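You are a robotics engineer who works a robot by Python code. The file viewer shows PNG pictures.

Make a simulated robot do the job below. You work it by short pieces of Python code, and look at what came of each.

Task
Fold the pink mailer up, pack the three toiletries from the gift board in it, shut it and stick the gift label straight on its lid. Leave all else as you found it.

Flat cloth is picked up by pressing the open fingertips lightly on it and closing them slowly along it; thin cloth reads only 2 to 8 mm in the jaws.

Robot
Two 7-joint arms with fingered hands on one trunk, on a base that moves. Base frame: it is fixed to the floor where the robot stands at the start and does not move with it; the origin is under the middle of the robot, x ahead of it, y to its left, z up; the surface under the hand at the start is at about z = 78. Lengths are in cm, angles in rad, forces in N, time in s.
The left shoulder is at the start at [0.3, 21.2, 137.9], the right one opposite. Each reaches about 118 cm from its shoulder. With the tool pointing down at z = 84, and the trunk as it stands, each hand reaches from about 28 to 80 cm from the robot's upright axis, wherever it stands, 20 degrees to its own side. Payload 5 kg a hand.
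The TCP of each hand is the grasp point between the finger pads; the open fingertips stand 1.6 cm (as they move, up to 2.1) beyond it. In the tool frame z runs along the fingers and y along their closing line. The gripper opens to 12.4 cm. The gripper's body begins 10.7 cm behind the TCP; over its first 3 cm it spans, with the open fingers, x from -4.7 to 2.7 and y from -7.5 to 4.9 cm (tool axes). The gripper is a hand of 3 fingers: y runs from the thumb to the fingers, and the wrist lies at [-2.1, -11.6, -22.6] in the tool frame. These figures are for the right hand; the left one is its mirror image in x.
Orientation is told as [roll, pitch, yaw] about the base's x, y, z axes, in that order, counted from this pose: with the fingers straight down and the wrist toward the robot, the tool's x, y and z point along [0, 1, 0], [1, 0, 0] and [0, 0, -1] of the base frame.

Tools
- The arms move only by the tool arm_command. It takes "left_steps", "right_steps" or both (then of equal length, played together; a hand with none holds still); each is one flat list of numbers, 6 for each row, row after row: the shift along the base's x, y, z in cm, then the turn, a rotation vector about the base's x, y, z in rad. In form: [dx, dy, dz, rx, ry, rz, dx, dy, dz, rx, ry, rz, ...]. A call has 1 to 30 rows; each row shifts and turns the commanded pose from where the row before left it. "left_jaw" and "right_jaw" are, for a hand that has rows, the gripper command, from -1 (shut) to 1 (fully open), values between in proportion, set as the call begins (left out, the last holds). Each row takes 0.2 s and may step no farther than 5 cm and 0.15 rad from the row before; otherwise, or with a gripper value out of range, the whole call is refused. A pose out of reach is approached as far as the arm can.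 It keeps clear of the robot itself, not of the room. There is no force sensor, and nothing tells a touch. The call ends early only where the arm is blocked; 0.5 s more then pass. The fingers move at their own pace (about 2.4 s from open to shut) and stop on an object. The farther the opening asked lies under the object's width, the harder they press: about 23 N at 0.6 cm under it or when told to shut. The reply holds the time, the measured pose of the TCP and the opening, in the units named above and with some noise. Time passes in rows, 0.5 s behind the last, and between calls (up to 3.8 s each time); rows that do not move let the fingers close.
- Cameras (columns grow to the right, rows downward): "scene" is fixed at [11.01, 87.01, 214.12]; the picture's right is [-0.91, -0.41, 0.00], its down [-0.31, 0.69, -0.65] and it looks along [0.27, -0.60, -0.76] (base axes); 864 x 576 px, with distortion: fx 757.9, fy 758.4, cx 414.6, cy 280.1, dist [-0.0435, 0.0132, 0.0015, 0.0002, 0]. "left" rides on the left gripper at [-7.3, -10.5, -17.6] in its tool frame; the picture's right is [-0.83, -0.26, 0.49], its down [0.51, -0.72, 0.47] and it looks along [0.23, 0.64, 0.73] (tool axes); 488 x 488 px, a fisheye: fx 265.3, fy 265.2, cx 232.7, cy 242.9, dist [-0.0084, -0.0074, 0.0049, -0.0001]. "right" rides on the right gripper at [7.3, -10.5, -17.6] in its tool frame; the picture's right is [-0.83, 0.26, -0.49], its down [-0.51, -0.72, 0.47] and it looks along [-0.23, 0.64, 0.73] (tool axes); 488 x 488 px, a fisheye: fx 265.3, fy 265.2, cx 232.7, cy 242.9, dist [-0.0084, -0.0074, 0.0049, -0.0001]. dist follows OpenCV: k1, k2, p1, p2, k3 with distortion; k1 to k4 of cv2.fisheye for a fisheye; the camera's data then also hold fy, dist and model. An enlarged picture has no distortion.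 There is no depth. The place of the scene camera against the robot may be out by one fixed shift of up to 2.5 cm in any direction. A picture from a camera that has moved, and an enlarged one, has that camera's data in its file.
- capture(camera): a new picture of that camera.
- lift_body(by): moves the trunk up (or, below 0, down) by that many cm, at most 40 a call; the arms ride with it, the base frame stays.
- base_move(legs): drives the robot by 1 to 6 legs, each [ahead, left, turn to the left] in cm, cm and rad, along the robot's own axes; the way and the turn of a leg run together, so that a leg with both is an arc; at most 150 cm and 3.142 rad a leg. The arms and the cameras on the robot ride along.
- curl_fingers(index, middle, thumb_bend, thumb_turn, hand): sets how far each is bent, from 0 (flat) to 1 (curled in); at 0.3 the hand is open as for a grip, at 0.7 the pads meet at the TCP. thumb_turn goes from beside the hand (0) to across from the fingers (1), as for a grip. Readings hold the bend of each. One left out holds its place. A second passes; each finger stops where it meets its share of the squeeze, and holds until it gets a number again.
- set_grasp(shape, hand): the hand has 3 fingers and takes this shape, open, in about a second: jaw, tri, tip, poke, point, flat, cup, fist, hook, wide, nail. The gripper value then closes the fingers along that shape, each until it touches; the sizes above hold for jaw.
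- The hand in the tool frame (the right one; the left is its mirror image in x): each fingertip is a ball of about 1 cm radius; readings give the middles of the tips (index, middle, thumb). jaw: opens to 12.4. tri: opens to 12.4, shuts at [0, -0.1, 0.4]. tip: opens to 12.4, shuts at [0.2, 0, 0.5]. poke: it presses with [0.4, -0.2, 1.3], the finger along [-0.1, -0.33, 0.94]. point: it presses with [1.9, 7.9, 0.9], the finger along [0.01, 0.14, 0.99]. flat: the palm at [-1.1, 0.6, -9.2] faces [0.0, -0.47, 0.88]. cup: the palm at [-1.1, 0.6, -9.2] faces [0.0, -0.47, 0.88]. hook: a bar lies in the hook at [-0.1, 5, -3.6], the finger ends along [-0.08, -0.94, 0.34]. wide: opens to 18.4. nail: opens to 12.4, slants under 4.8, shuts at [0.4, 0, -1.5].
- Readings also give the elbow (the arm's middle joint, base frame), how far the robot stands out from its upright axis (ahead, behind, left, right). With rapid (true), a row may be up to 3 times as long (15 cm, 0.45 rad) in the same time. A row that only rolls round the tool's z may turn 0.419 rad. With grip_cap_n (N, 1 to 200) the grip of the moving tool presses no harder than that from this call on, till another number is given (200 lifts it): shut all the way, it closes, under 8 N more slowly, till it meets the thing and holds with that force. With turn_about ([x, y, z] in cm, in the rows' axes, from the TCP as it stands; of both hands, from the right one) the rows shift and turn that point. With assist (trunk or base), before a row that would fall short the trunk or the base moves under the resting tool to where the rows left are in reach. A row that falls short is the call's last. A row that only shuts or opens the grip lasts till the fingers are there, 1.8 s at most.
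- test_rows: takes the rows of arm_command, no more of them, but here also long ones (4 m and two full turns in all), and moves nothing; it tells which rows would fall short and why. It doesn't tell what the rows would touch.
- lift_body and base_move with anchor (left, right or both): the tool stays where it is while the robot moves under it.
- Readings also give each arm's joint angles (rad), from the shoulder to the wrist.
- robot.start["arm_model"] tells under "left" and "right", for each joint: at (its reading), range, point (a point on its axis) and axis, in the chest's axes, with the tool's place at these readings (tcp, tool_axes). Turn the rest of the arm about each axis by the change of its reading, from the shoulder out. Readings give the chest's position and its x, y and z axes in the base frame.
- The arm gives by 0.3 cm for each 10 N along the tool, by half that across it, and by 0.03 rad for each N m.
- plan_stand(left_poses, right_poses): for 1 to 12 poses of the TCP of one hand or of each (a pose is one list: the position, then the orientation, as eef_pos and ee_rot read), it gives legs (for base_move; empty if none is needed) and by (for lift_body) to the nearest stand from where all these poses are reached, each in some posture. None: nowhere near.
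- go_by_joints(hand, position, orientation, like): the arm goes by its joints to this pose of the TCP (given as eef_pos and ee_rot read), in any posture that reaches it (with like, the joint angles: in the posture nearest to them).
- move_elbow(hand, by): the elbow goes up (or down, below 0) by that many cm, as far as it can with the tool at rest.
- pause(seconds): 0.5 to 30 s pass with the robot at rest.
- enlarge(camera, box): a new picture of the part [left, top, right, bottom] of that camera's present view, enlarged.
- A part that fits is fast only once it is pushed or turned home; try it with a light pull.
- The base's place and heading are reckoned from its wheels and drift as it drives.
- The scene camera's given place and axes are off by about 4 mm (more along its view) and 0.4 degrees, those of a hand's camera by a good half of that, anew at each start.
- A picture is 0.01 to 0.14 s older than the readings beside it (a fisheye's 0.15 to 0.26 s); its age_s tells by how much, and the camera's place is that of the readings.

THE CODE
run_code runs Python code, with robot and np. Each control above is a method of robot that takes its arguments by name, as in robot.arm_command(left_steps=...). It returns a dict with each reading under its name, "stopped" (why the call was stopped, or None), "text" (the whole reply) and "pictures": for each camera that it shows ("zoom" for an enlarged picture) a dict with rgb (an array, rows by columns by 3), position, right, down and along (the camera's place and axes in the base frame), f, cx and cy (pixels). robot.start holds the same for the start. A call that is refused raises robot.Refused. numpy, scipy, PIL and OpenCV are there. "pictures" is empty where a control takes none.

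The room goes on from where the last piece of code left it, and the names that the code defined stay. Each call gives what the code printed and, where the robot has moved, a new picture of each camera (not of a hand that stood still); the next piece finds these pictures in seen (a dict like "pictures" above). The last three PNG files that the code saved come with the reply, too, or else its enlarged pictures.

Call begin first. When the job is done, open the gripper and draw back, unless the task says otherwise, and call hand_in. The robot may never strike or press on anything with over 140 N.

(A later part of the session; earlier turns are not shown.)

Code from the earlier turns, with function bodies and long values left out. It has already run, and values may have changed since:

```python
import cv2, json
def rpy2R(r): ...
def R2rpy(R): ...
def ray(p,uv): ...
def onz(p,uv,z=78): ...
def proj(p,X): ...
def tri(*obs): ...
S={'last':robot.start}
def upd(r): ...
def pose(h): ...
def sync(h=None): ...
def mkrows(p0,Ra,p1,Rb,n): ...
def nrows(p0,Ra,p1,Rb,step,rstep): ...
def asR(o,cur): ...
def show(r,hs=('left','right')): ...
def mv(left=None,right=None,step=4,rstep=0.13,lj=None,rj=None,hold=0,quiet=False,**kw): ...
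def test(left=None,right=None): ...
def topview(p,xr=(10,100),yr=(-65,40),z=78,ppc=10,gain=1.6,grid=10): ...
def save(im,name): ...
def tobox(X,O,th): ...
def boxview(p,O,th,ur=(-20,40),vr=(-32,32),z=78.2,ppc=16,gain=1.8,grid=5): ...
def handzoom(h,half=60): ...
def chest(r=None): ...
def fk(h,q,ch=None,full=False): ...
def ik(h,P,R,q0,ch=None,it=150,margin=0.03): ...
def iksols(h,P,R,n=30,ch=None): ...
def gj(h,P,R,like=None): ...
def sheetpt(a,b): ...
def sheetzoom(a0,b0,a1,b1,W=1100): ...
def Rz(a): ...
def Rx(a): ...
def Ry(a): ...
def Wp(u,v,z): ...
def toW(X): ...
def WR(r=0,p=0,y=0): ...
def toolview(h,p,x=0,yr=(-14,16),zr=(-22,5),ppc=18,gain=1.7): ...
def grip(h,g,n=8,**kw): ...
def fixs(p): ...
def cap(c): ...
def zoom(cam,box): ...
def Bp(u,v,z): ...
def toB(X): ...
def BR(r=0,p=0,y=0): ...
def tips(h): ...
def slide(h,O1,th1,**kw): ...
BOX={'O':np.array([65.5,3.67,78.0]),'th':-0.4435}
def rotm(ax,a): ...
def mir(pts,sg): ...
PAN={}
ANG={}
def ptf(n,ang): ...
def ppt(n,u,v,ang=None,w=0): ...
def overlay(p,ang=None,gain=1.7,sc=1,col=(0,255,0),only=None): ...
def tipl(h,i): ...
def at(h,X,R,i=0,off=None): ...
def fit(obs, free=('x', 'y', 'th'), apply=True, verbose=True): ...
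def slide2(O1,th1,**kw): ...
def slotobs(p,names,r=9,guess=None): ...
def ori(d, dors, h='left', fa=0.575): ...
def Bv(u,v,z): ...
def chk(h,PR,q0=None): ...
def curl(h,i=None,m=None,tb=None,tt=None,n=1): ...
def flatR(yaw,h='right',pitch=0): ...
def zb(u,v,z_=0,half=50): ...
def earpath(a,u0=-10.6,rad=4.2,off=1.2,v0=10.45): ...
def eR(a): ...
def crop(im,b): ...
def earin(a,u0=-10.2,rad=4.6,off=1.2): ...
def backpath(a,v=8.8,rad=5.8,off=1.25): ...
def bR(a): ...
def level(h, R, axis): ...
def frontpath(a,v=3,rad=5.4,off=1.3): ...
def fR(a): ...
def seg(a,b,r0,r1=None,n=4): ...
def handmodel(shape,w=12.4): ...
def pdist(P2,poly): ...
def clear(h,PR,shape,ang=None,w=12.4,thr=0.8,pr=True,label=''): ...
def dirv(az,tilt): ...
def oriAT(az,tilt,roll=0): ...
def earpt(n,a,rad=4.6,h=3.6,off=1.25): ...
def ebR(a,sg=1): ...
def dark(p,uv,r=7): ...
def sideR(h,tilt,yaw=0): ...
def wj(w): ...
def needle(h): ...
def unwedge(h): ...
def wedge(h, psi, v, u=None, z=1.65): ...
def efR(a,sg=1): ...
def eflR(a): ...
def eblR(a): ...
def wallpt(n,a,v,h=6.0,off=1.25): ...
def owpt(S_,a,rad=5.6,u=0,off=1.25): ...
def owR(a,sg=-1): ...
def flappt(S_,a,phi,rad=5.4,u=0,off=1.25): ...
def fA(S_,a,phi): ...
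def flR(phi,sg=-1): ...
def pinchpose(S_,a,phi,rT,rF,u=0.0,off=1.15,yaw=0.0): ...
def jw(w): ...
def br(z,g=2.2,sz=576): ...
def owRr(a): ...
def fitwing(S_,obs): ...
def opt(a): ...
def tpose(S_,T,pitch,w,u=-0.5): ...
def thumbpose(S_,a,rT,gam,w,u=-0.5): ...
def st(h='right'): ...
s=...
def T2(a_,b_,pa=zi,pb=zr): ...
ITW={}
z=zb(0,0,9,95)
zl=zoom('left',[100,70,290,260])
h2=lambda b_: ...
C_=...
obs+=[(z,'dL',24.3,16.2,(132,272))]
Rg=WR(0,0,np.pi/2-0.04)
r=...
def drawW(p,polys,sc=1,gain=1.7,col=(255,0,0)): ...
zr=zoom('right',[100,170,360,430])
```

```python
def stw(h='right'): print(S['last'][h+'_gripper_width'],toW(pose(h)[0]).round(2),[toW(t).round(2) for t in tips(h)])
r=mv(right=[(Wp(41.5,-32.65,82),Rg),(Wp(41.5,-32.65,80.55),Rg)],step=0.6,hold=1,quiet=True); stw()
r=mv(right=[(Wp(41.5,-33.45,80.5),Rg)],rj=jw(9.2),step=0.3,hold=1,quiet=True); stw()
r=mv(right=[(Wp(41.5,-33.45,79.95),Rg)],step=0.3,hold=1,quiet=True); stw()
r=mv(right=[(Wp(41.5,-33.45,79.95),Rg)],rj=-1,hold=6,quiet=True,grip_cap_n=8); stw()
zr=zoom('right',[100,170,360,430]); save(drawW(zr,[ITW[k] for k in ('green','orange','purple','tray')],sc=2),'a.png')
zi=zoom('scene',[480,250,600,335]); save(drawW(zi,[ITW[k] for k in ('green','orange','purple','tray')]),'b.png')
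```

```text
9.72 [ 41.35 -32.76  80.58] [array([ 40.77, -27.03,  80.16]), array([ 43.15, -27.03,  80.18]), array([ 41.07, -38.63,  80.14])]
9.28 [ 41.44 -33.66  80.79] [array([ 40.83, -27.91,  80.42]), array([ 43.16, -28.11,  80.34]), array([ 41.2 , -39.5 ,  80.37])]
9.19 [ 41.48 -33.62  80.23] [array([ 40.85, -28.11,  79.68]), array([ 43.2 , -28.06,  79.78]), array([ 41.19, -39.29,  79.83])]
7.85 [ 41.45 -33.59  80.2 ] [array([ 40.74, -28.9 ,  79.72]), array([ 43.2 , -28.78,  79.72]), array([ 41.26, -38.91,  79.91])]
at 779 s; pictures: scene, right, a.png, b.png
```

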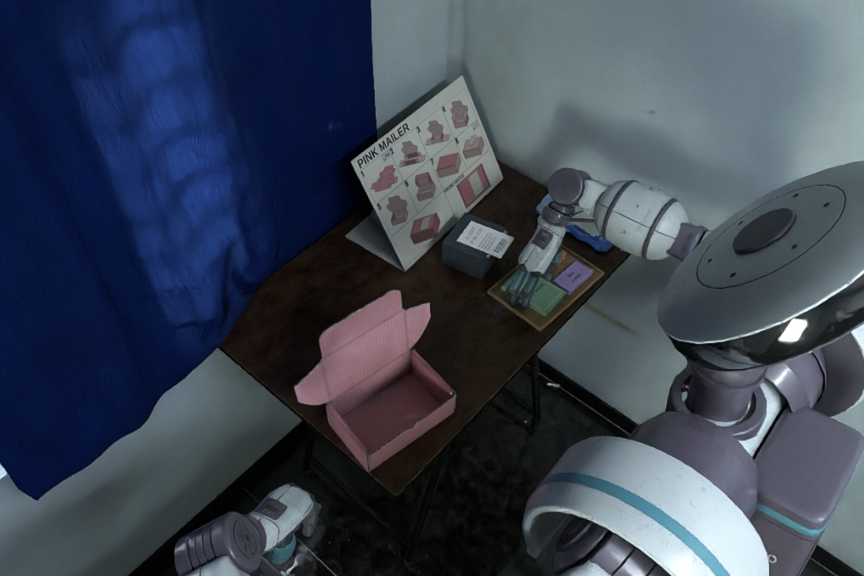

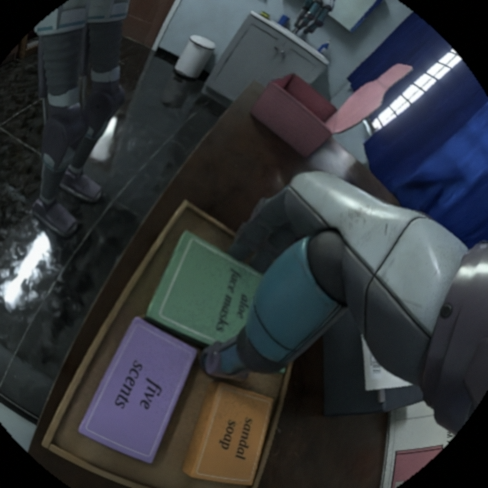

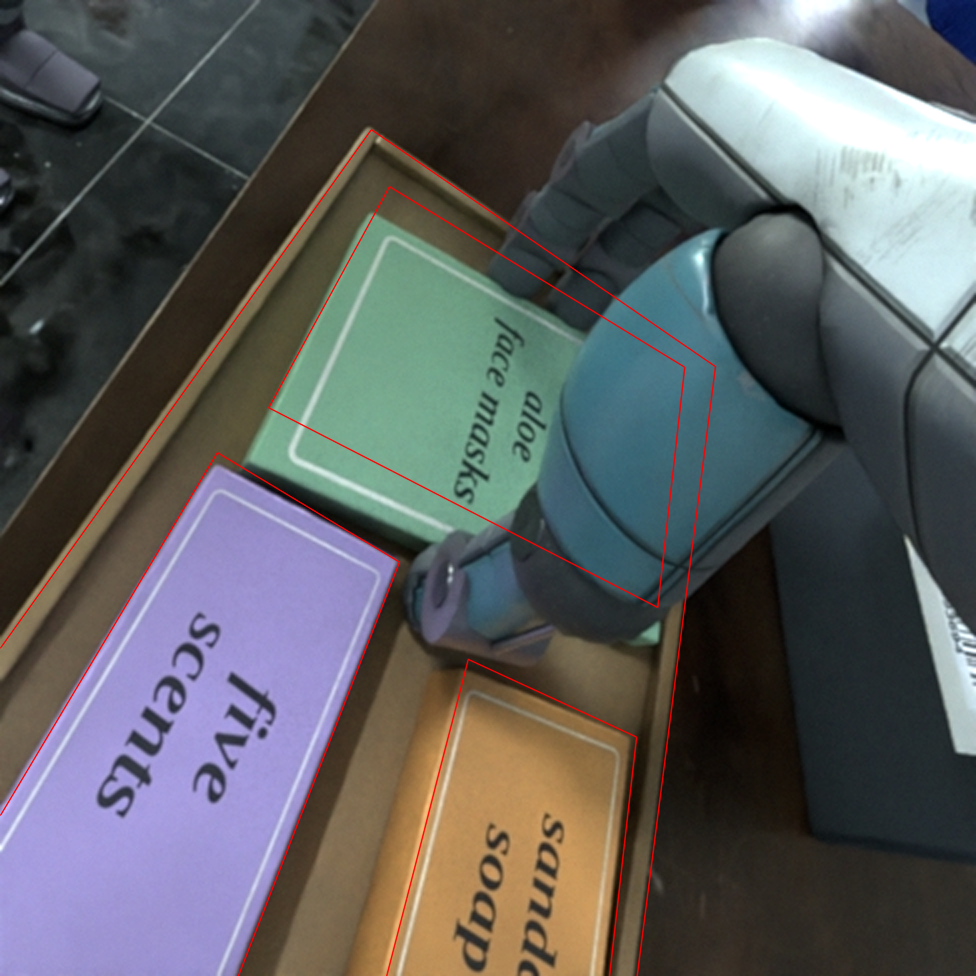

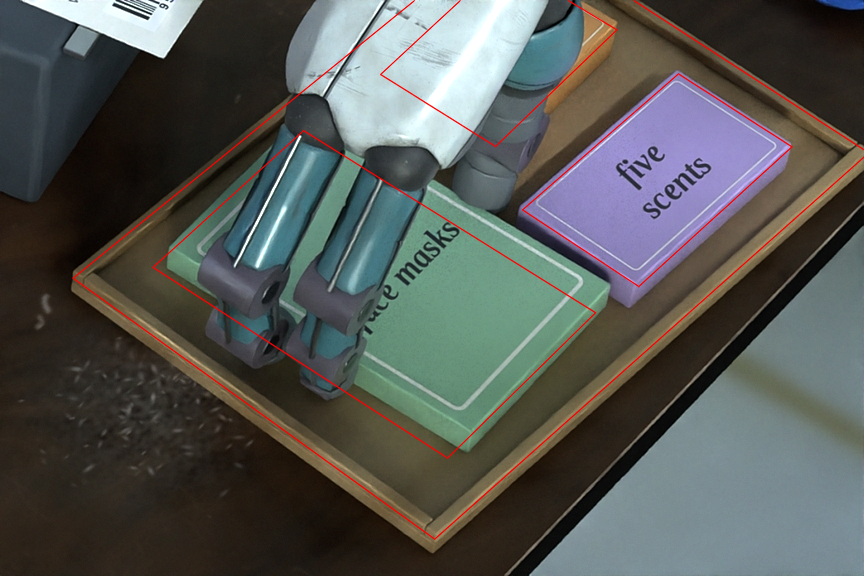

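```python
r=mv(right=[(Wp(41.5,-33.3,81.8),Rg)],step=0.5,hold=3,quiet=True); stw()
r=mv(right=[(Wp(41.5,-33.3,81.8),Rg)],hold=6,quiet=True); stw()
zi=zoom('scene',[480,250,600,335]); save(drawW(zi,[ITW[k] for k in ('green','orange','purple','tray')]),'b.png')
```

```text
7.81 [ 41.26 -33.52  82.  ] [array([ 40.55, -28.83,  81.5 ]), array([ 43.04, -28.9 ,  81.56]), array([ 41.07, -38.84,  81.73])]
7.82 [ 41.25 -33.52  81.99] [array([ 40.54, -28.82,  81.5 ]), array([ 43.03, -28.89,  81.56]), array([ 41.06, -38.83,  81.71])]
at 782 s; pictures: scene, right, b.png
```

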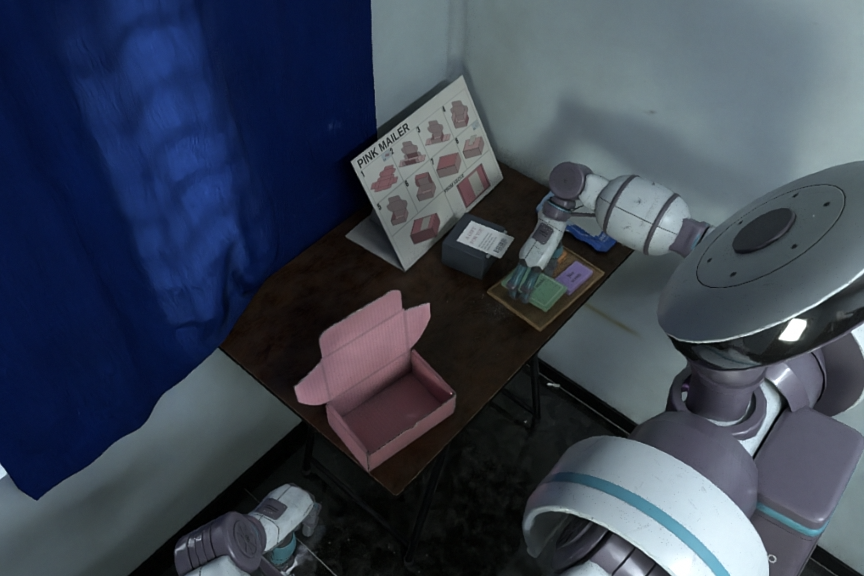

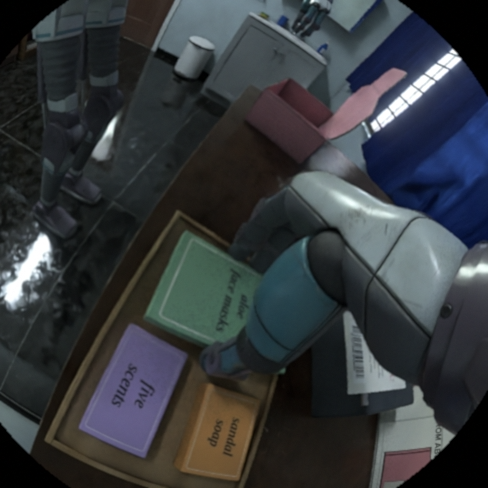

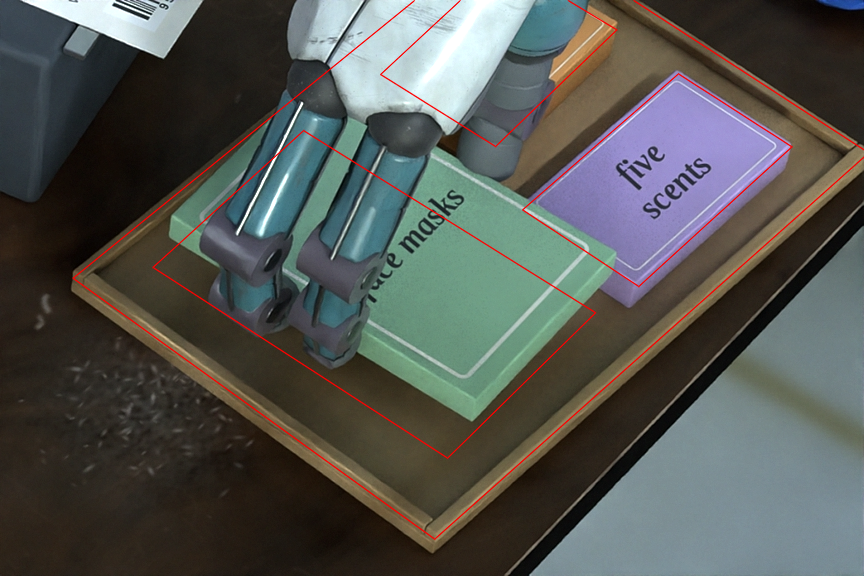

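```python
Rg0=WR(0,0,-0.1)
way=[(Wp(41.5,-15,81.8),Rg),(Wp(41.5,-14.5,81.5),WR(0,0,0.7)),(Wp(41.5,-14.5,81.2),Rg0)]
for x in way: clear('right',x,'jaw',w=8.4,thr=2.0)
r=mv(right=way,step=2,rstep=0.1,quiet=True); stw(); print(toW(np.array(r['right_elbow'])))
r=mv(right=(Wp(41.5,-14.5,79.5),Rg0),step=0.5,hold=1,quiet=True); stw()
r=mv(right=(Wp(41.5,-14.5,79.6),Rg0),rj=jw(10),hold=3,quiet=True); stw()
r=mv(right=[(Wp(41.5,-14.5,84),Rg0),(Wp(38,-20,90),WR(0,0,0.6))],step=2,hold=2,quiet=True); stw()
a_,b_=proj(s,Wp(41.5,-14.5,79))[0]
zi=zoom('scene',[a_-60,b_-40,a_+60,b_+40]); save(np.clip(zi['rgb']*1.7,0,255).astype(np.uint8),'b.png')
```

```text
[]
 [('index', 'table', 1.82), ('middle', 'table', 1.82)]
 [('index', 'table', 1.52), ('middle', 'table', 1.52), ('thumb', 'table', 1.74)]
7.78 [ 41.47 -14.73  81.42] [array([ 46.25, -14.39,  80.93]), array([ 46.18, -16.77,  80.97]), array([ 36.17, -14.21,  81.15])]
[-12.64 -19.92  91.94]
7.78 [ 41.48 -14.69  79.59] [array([ 46.27, -14.34,  79.09]), array([ 46.2 , -16.73,  79.13]), array([ 36.19, -14.16,  79.34])]
9.8 [ 41.38 -14.6   79.74] [array([ 47.43, -14.41,  79.24]), array([ 47.1 , -16.78,  79.21]), array([ 35.2 , -14.05,  79.43])]
9.71 [ 38.04 -20.09  90.2 ] [array([ 42.53, -16.02,  89.72]), array([ 43.92, -18.03,  89.67]), array([ 32.92, -23.53,  89.81])]
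at 793 s; pictures: scene, right, b.png
```

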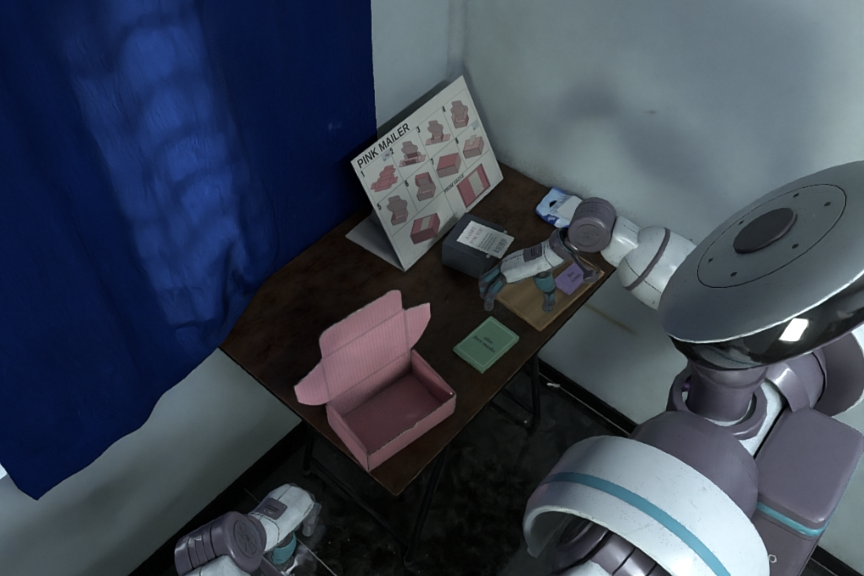

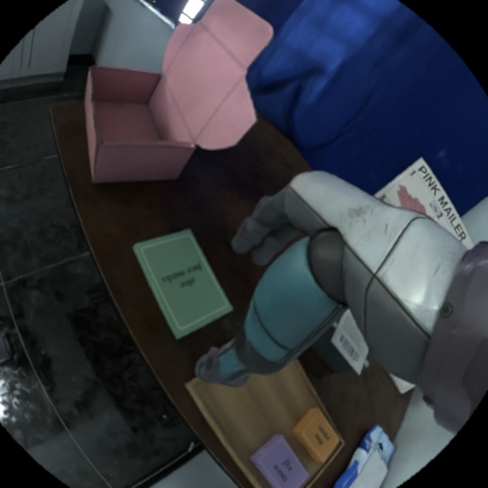

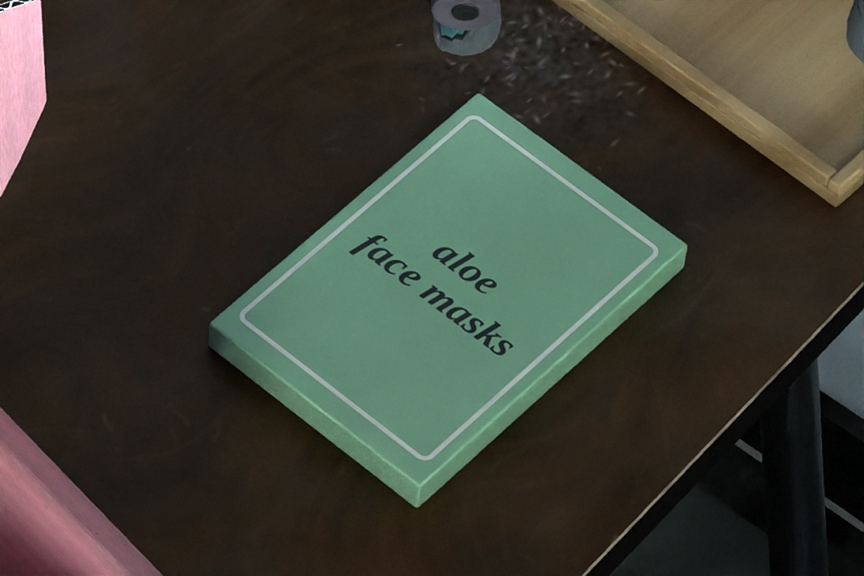

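```python
G=np.array([toW(onz(zi,p_,79.13)) for p_ in [(479,93),(210,324),(418,486),(687,246)]]); print(G.round(2),G.mean(0),[np.linalg.norm(G[i]-G[i-1]).round(2) for i in range(4)])
gy=np.arctan2(*(G[1]+G[2]-G[0]-G[3])[[1,0]]); print('yaw of long side',gy)
zr=zoom('right',[110,200,270,360]); save(drawW(zr,[G],sc=2),'a.png')
```

```text
[[ 45.05 -21.53  79.13]
 [ 45.97  -9.07  79.13]
 [ 37.6   -8.43  79.13]
 [ 36.61 -20.85  79.13]] [ 41.31 -14.97  79.13] [np.float64(8.47), np.float64(12.5), np.float64(8.4), np.float64(12.46)]
yaw of long side 1.493676556118135
at 793 s; pictures: a.png
```

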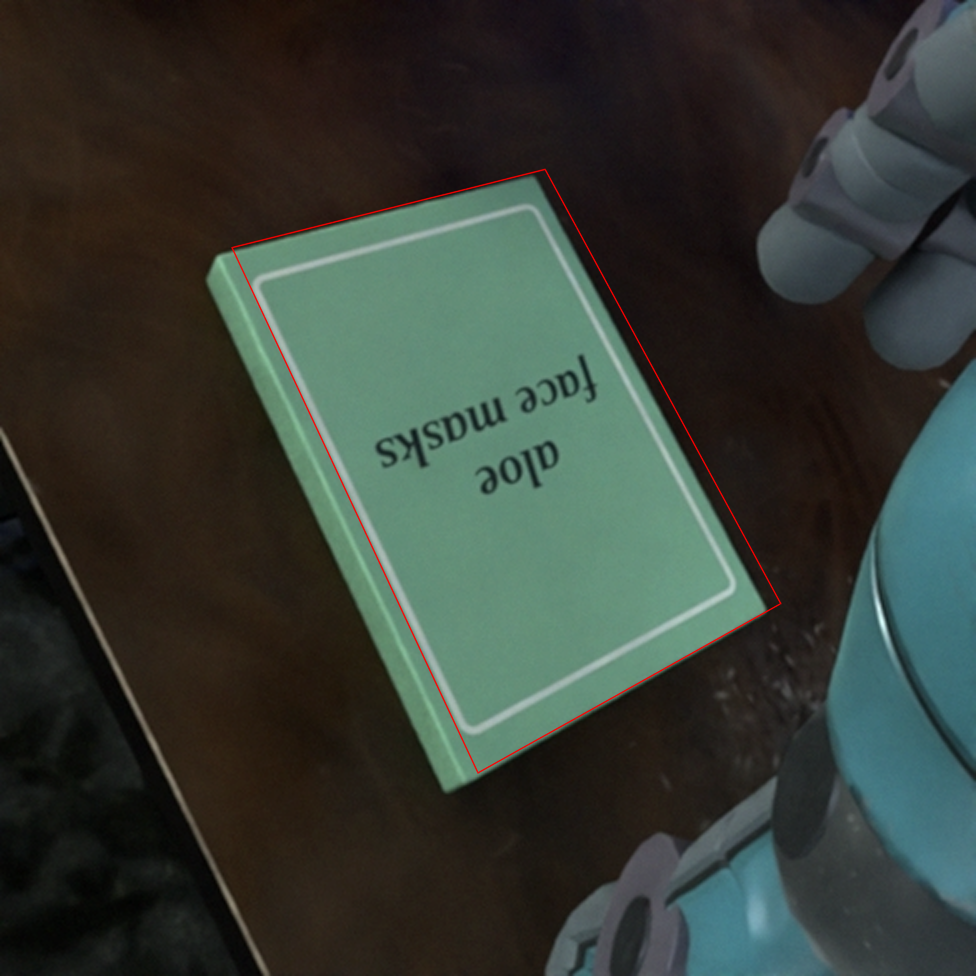

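```python
Rg1=WR(0,0,1.494)
r=mv(right=(Wp(40.4,-15,88),Rg1),step=2,quiet=True,grip_cap_n=8)
r=upd(robot.set_grasp(shape='wide',hand='right')); robot.pause(seconds=1)
for w_ in (11.8,13.6):
    r=mv(right=(Wp(40.4,-15,88),Rg1),rj=wj(w_),hold=6,quiet=True); print(r['right_gripper_width'],r['right_fingertips'])
print(toW(np.array(r['right_elbow'])))
for u_ in (0,0.7,1.4):
    for z_ in (2,6,11):
        clear('right',(Bp(u_,0,z_),BR(0,0,np.pi/2)),'jaw',w=13,thr=1.5,label=f'{u_} {z_}')
```

```text
11.5 [[0.83, 6.41, 0.59], [-1.65, 6.79, 0.37], [-0.03, -6.96, 0.2]]
13.41 [[0.78, 7.56, 0.2], [-1.6, 7.79, 0.2], [0.06, -7.88, -0.11]]
[ -0.53 -38.76 102.74]
0 2 [('index', 'base', 0.11), ('index', 'table', 0.35), ('middle', 'base', 0.11), ('middle', 'iL', 1.43), ('middle', 'table', 0.35), ('thumb', 'base', 0.37), ('thumb', 'iR', 1.18), ('thumb', 'table', 0.61)]
0 6 [('middle', 'iL', 1.43), ('thumb', 'iR', 1.18)]
0 11 []
0.7 2 [('wrist', 'tuck', 0.96), ('index', 'base', 0.11), ('index', 'table', 0.35), ('middle', 'base', 0.11), ('middle', 'iL', 1.43), ('middle', 'table', 0.35), ('thumb', 'base', 0.37), ('thumb', 'iR', 1.18), ('thumb', 'table', 0.61)]
0.7 6 [('middle', 'iL', 1.43), ('thumb', 'iR', 1.18)]
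0.7 11 []
1.4 2 [('wrist', 'lid', 1.17), ('wrist', 'tuck', 0.32), ('index', 'base', 0.11), ('index', 'table', 0.35), ('middle', 'base', 0.11), ('middle', 'iL', 1.43), ('middle', 'table', 0.35), ('thumb', 'base', 0.37), ('thumb', 'iR', 1.18), ('thumb', 'table', 0.61)]
1.4 6 [('wrist', 'tuck', 1.1), ('middle', 'iL', 1.43), ('thumb', 'iR', 1.18)]
1.4 11 []
at 802 s; pictures: scene, right
```

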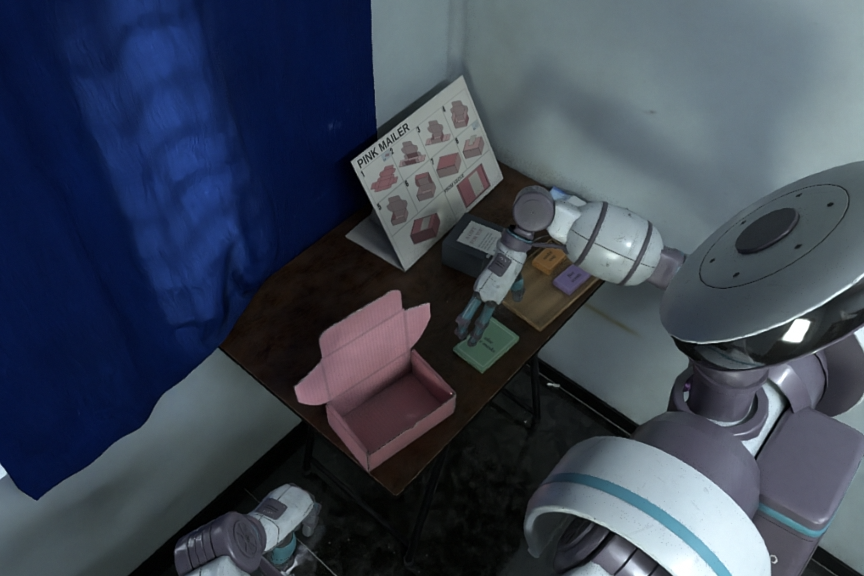

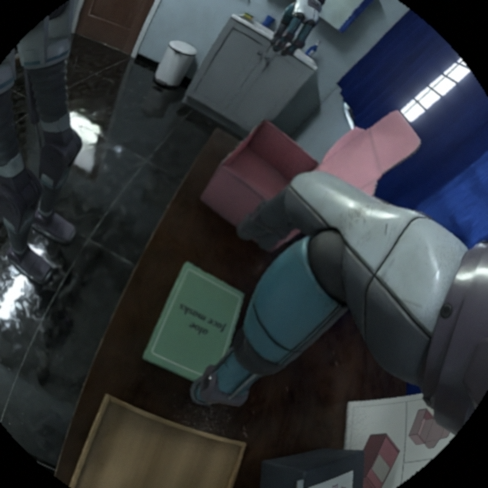

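```python
Rg1=WR(0,-0.021,1.494)
r=mv(right=[(Wp(40.4,-14.85,82),Rg1)],step=2,hold=1,quiet=True); stw()
r=mv(right=[(Wp(40.4,-14.85,79.25),Rg1)],step=0.6,hold=1,quiet=True); stw()
r=mv(right=[(Wp(40.4,-14.85,79.25),Rg1)],rj=-1,hold=7,quiet=True,grip_cap_n=9); stw()
r=mv(right=[(Wp(40.4,-14.85,81),Rg1)],step=0.5,hold=3,quiet=True); stw()
r=mv(right=[(Wp(40.4,-14.85,81),Rg1)],hold=6,quiet=True); stw()
a_,b_=proj(s,Wp(41.5,-14.5,80))[0]
zi=zoom('scene',[a_-60,b_-40,a_+60,b_+40]); save(np.clip(zi['rgb']*1.7,0,255).astype(np.uint8),'b.png')
zr=zoom('right',[100,170,360,430]); save(drawW(zr,[G+[-0.25,0,1.6]],sc=2),'a.png')
```

```text
13.41 [ 40.32 -15.04  82.  ] [array([40.14, -7.44, 82.01]), array([42.53, -7.4 , 82.01]), array([ 39.63, -22.89,  81.89])]
13.41 [ 40.51 -15.05  79.26] [array([40.34, -7.45, 79.26]), array([42.73, -7.41, 79.27]), array([ 39.81, -22.9 ,  79.16])]
12.02 [ 40.42 -14.95  79.35] [array([40.2 , -7.93, 79.17]), array([42.62, -8.11, 79.06]), array([ 39.93, -22.03,  78.93])]
12.03 [ 40.44 -15.03  81.13] [array([40.06, -7.99, 80.95]), array([42.64, -8.19, 80.87]), array([ 39.95, -22.1 ,  80.69])]
12.05 [ 40.43 -15.02  81.13] [array([40.05, -7.98, 80.95]), array([42.63, -8.18, 80.87]), array([ 39.86, -22.11,  80.65])]
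at 810 s; pictures: scene, right, b.png, a.png
```

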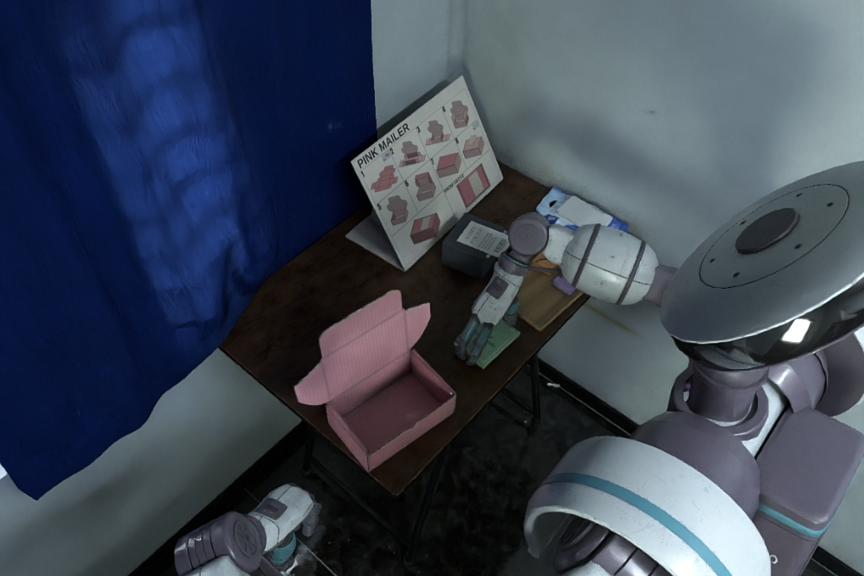

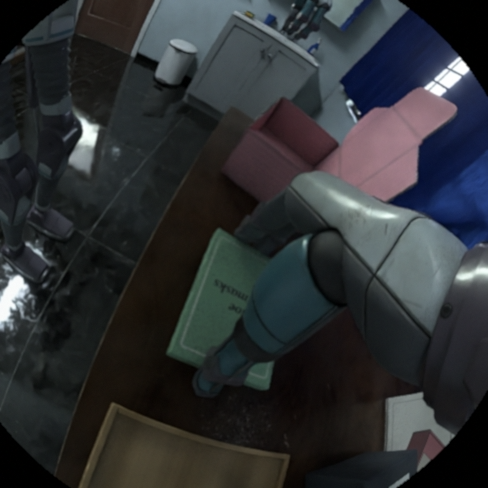

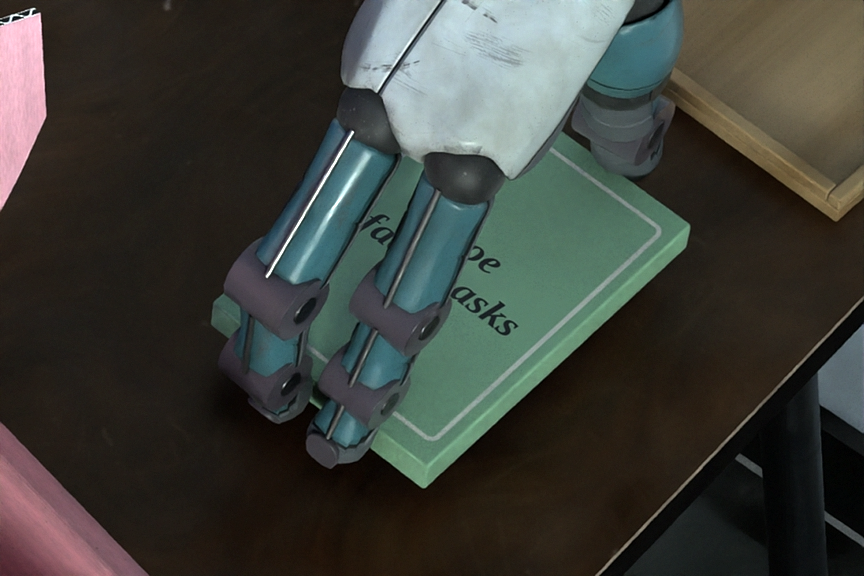

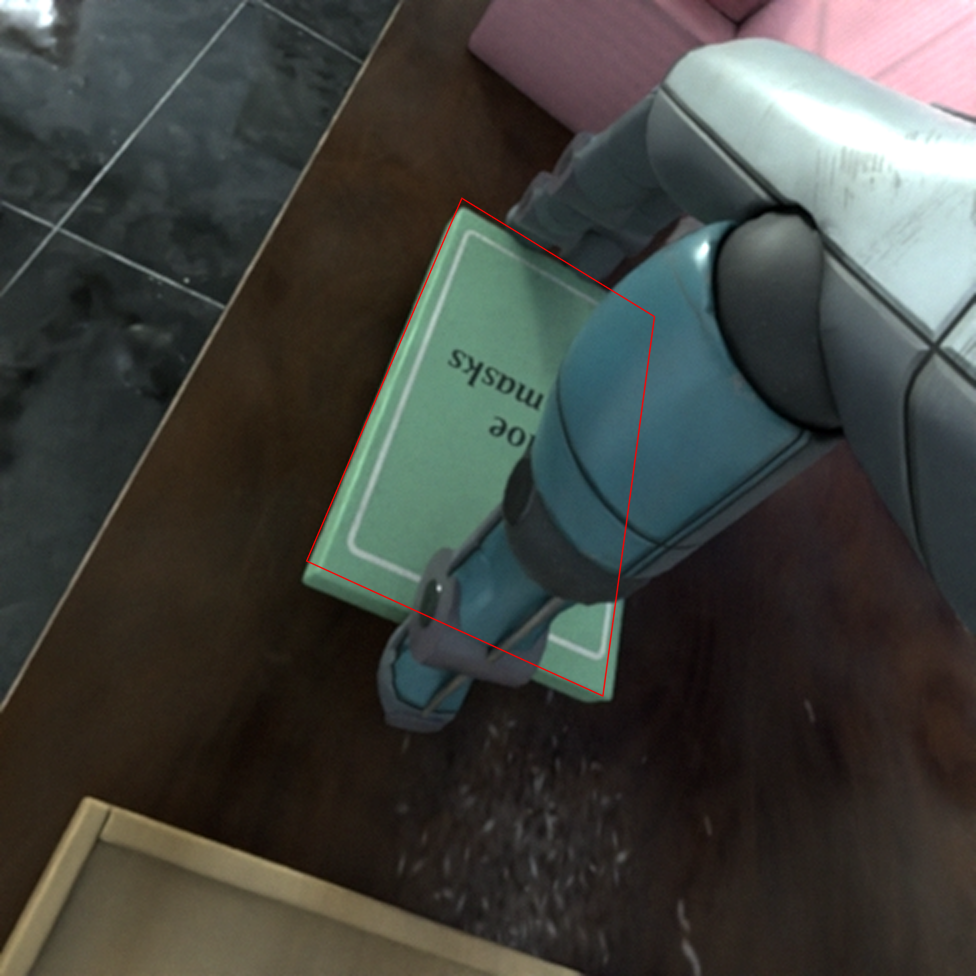

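```python
Rb1=BR(0,-0.021,np.pi/2)
way=[(Wp(40.0,-14.85,89.5),Rg1),(Bp(-0.5,-12,11.5),Rb1),(Bp(-0.5,0,11.5),Rb1),(Bp(0.6,0,9.5),Rb1)]
r=test(right=way+[(Bp(0.6,0,1.7),Rb1)])
if 'every row' in r['text']:
    r=mv(right=way,step=2,rstep=0.08,hold=2,quiet=True); st()
    z=zb(0,0,6,70); save(overlay(z,ANG,gain=1.4),'a.png')
    zr=zoom('right',[80,130,380,430]); save(overlay(zr,ANG,gain=1.6,sc=2,only=('base','F','B','iL','iR','oL','oR')),'b.png')
```

```text
every row is in reach
right fingertips at the last pose, as now bent (base frame): [[52.2, 22.2, 79.6], [54.4, 21.0, 79.5], [46.5, 9.3, 79.3]]
12.21 [0.31, 0.31, 0.3, 0.98] [ 0.7  -0.18  9.77] [array([-0.16,  6.77,  9.45]), array([2.21, 6.77, 9.42]), array([ 0.71, -7.32,  9.44])]
at 815 s; pictures: scene, right, a.png, b.png
```

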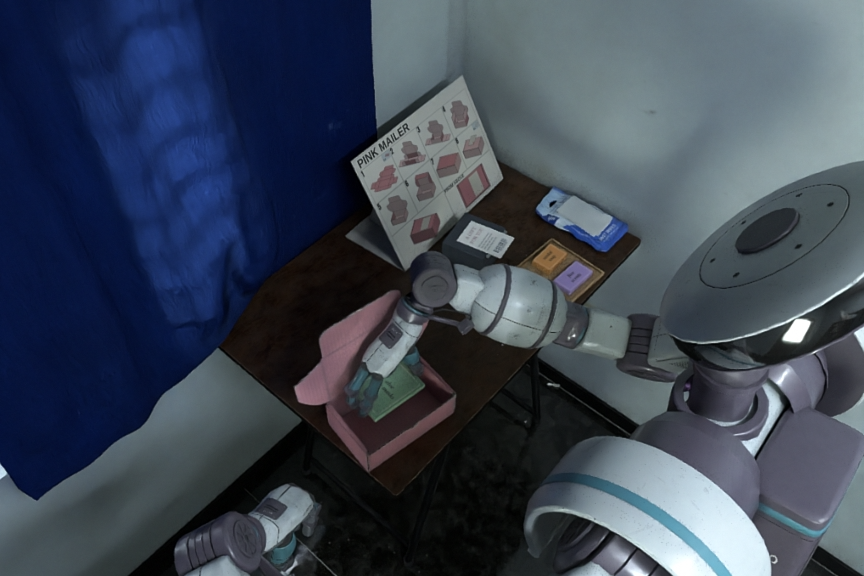

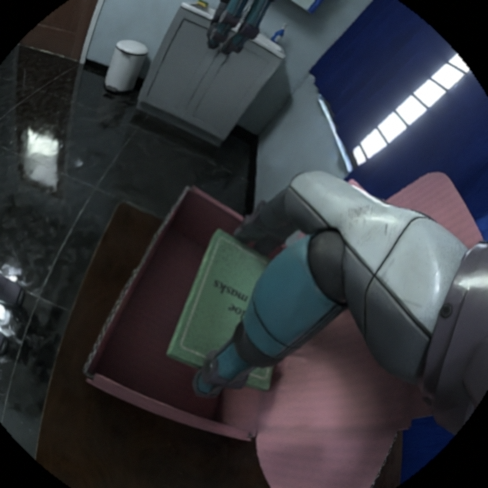

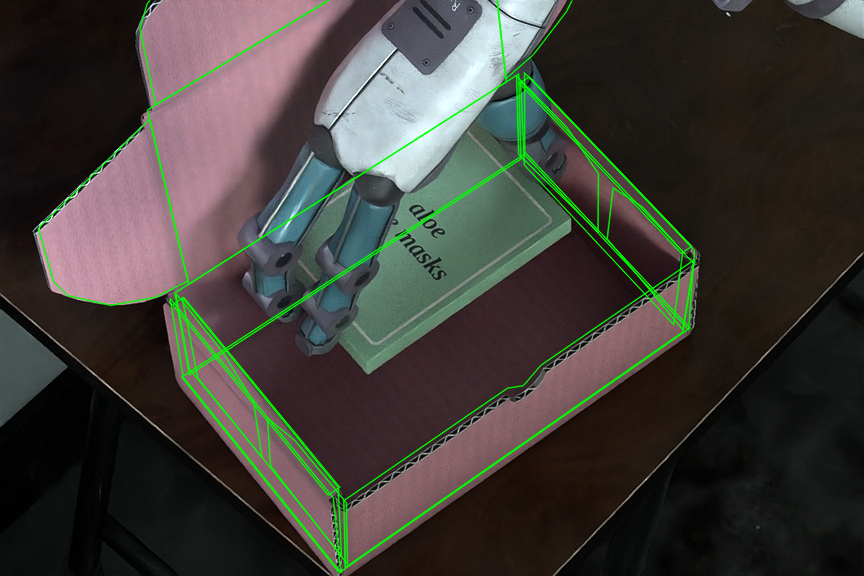

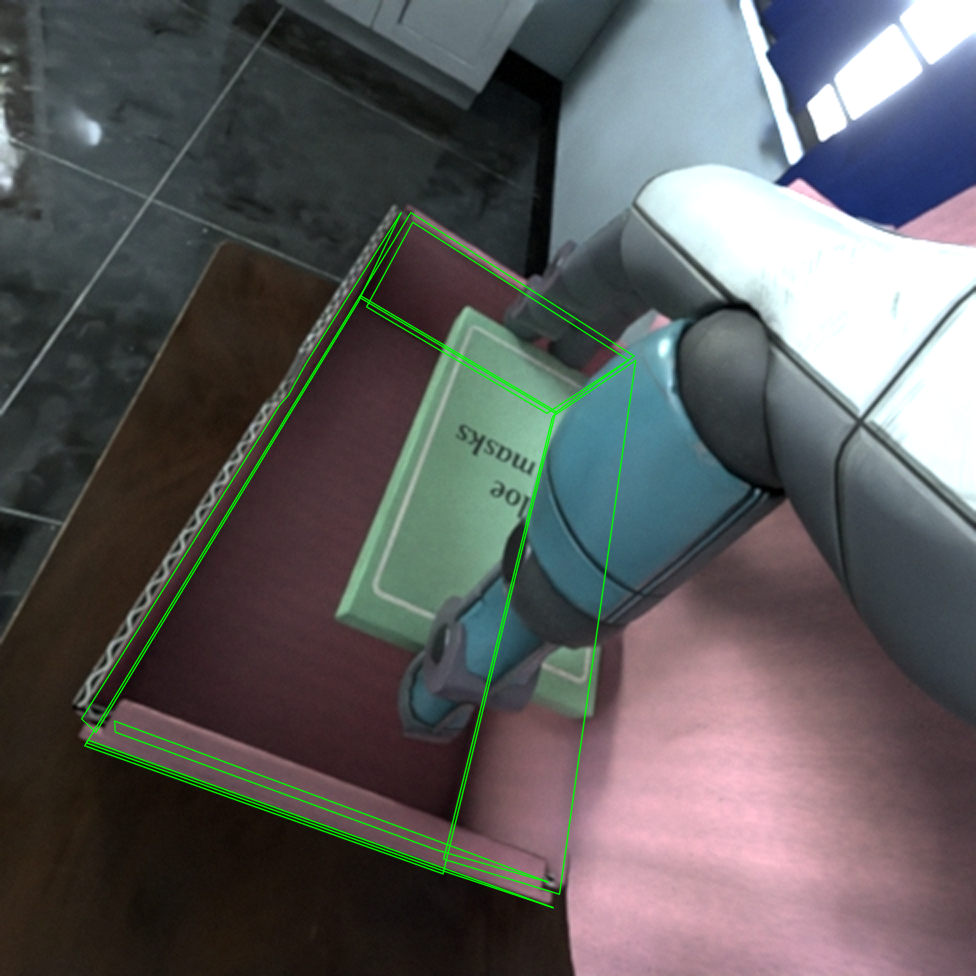

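```python
BOX['O']=BOX['O']+Bv(-0.2,0.25,0)
r=mv(right=[(Bp(0.45,0.15,7),Rb1),(Bp(0.45,0.15,3),Rb1)],step=1.2,hold=1,quiet=True); st()
r=mv(right=[(Bp(0.45,0.15,1.65),Rb1)],step=0.4,hold=1,quiet=True); st()
r=mv(right=[(Bp(0.45,0.15,1.7),Rb1)],rj=wj(13.3),hold=4,quiet=True); st()
r=mv(right=[(Bp(0.45,0.15,4),Rb1)],step=0.8,quiet=True)
r=mv(right=[(Bp(0.2,0.15,11.5),Rb1),(Bp(-2,-14,13),Rb1)],rj=wj(11),step=2,hold=1,quiet=True); st()
z=zb(0,0,4,60); save(overlay(z,ANG,gain=1.6),'a.png')
```

```text
11.94 [0.31, 0.31, 0.32, 0.97] [ 0.41 -0.06  3.11] [array([-0.4 ,  6.91,  2.91]), array([2.03, 6.93, 2.71]), array([ 0.42, -7.11,  2.66])]
11.96 [0.31, 0.31, 0.32, 0.97] [ 0.47 -0.02  1.85] [array([-0.35,  6.95,  1.64]), array([2.08, 6.97, 1.44]), array([ 0.48, -7.07,  1.41])]
13.29 [0.29, 0.28, 0.38, 0.97] [ 0.48 -0.02  1.81] [array([-0.41,  7.54,  1.72]), array([2.09, 7.7 , 1.75]), array([ 0.59, -7.67,  1.64])]
10.96 [0.35, 0.35, 0.35, 0.98] [ -2.04 -14.32  13.15] [array([-2.98, -7.91, 12.84]), array([-0.5 , -7.85, 12.78]), array([ -2.04, -20.9 ,  12.66])]
at 824 s; pictures: scene, right, a.png
```

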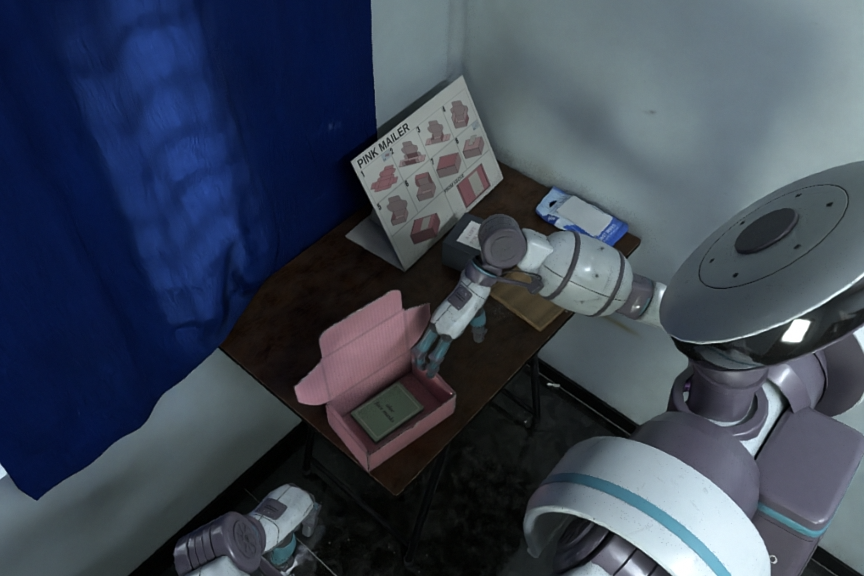

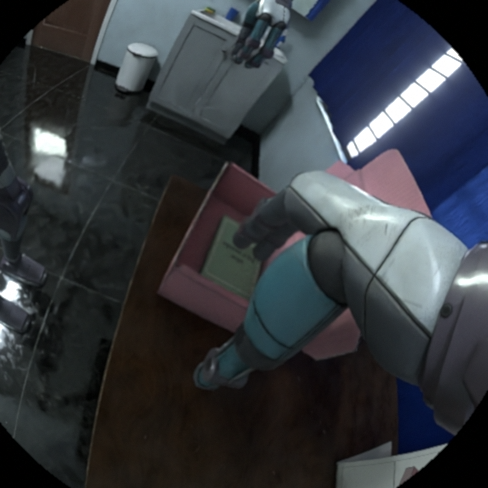

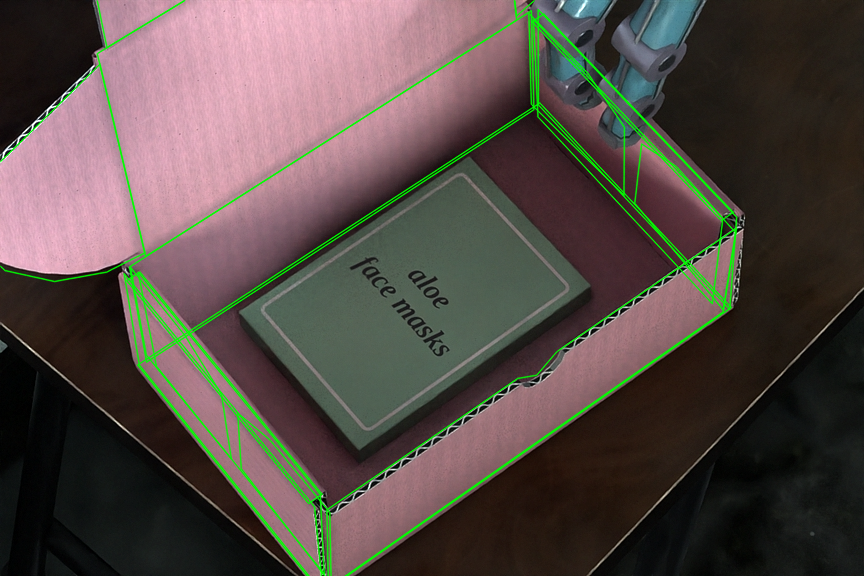

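```python
GB=np.array([toB(onz(z,p_,79.4)) for p_ in [(471,157),(239,311),(359,448),(593,287)]]); print(GB.round(2),GB.mean(0))
r=mv(right=(Wp(38,-20,92),WR(0,0,0.9)),step=3,quiet=True)
r=upd(robot.set_grasp(shape='jaw',hand='right')); robot.pause(seconds=1)
Ro=WR(0,0,-0.03)
way=[(Wp(40,-38,92),WR(0,0,0.2)),(Wp(44.25,-43.6,90),Ro),(Wp(44.25,-43.6,83.5),Ro)]
r=test(right=way+[(Wp(44.25,-43.6,80),Ro)])
if 'every row' in r['text']:
    r=mv(right=way,rj=jw(5.6),step=3,hold=2,quiet=True); stw(); print(toW(np.array(r['right_elbow'])))
    zr=zoom('right',[100,170,360,430]); save(drawW(zr,[ITW[k] for k in ('orange','purple','tray')],sc=2),'a.png')
```

```text
[[ 5.64 -6.21  1.4 ]
 [ 5.53  6.3   1.4 ]
 [-2.89  6.11  1.4 ]
 [-2.84 -6.33  1.4 ]] [ 1.36 -0.03  1.4 ]
every row is in reach
right fingertips at the last pose, as now bent (base frame): [[39.8, -38.7, 79.7], [39.2, -41.1, 79.6], [25.9, -35.2, 79.9]]
5.59 [ 44.21 -43.9   83.74] [array([ 47.95, -43.06,  83.29]), array([ 47.92, -45.54,  83.19]), array([ 40.35, -43.76,  83.23])]
[-10.44 -36.47  99.83]
at 831 s; pictures: scene, right, a.png
```

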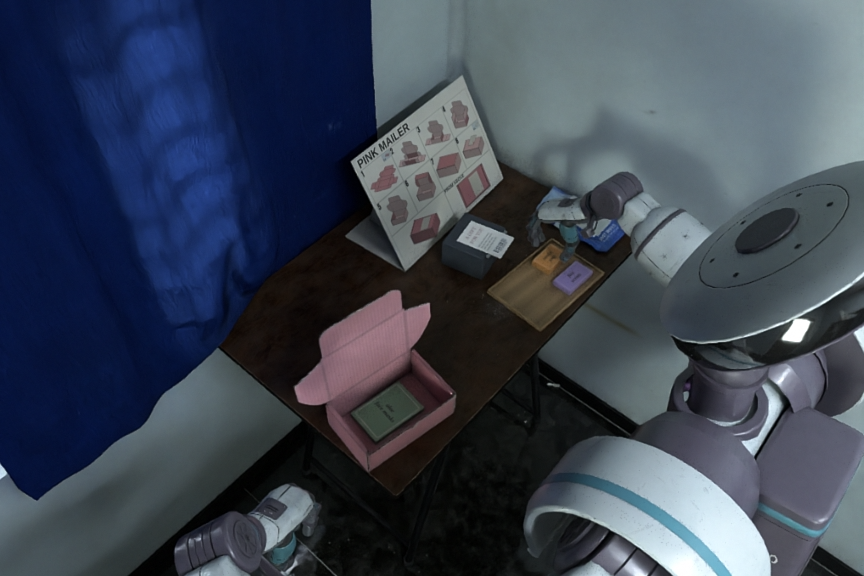

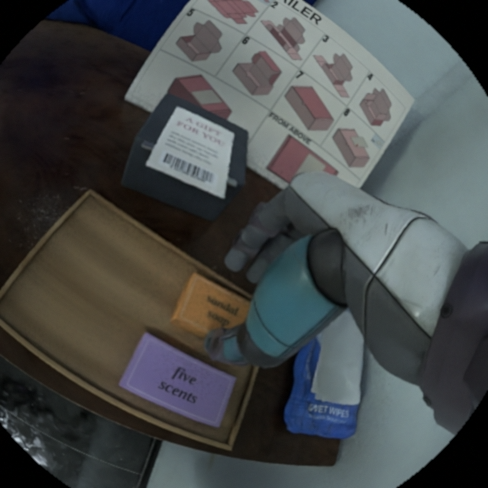

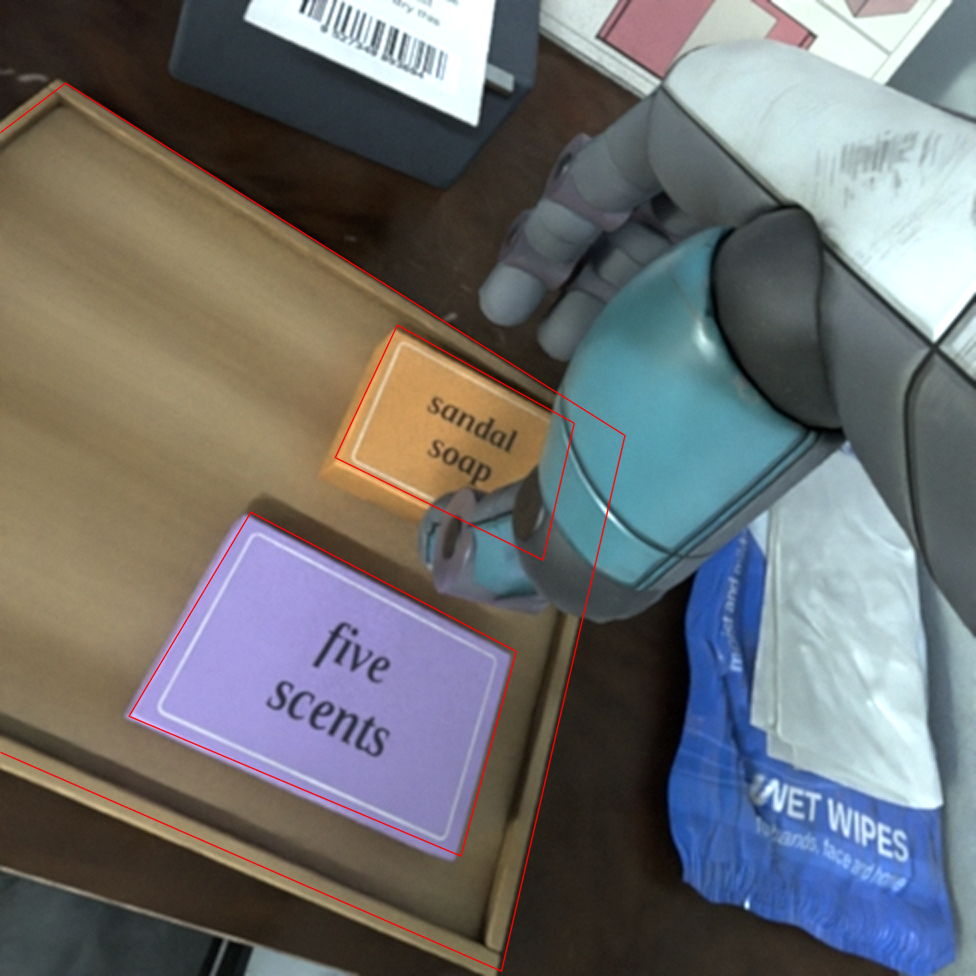

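```python
r=mv(right=[(Wp(44.4,-43.45,81.5),Ro)],step=0.8,hold=1,quiet=True); stw()
r=mv(right=[(Wp(44.4,-43.45,80.3),Ro)],step=0.4,hold=1,quiet=True); stw()
r=mv(right=[(Wp(44.3,-43.45,80.3),Ro)],rj=-1,hold=6,quiet=True,grip_cap_n=9); stw()
r=mv(right=[(Wp(44.3,-43.45,82.6),Ro)],step=0.5,hold=4,quiet=True); stw()
zr=zoom('right',[100,170,360,430]); save(drawW(zr,[ITW[k] for k in ('orange','purple','tray')],sc=2),'a.png')
zi=zoom('scene',[500,225,620,310]); save(drawW(zi,[ITW[k] for k in ('orange','purple','tray')]),'b.png')
```

```text
5.59 [ 44.36 -43.7   81.57] [array([ 48.11, -42.86,  81.12]), array([ 48.08, -45.34,  81.03]), array([ 40.5 , -43.56,  81.05])]
5.5 [ 44.46 -43.63  80.68] [array([ 48.14, -43.02,  80.23]), array([ 48.17, -45.29,  80.15]), array([ 40.6 , -43.47,  80.15])]
4.58 [ 44.25 -43.67  80.29] [array([ 47.41, -43.  ,  79.83]), array([ 47.45, -45.36,  79.91]), array([ 40.86, -43.52,  79.85])]
4.52 [ 44.46 -43.64  82.79] [array([ 47.62, -42.97,  82.33]), array([ 47.66, -45.34,  82.41]), array([ 41.07, -43.49,  82.35])]
at 837 s; pictures: scene, right, a.png, b.png
```

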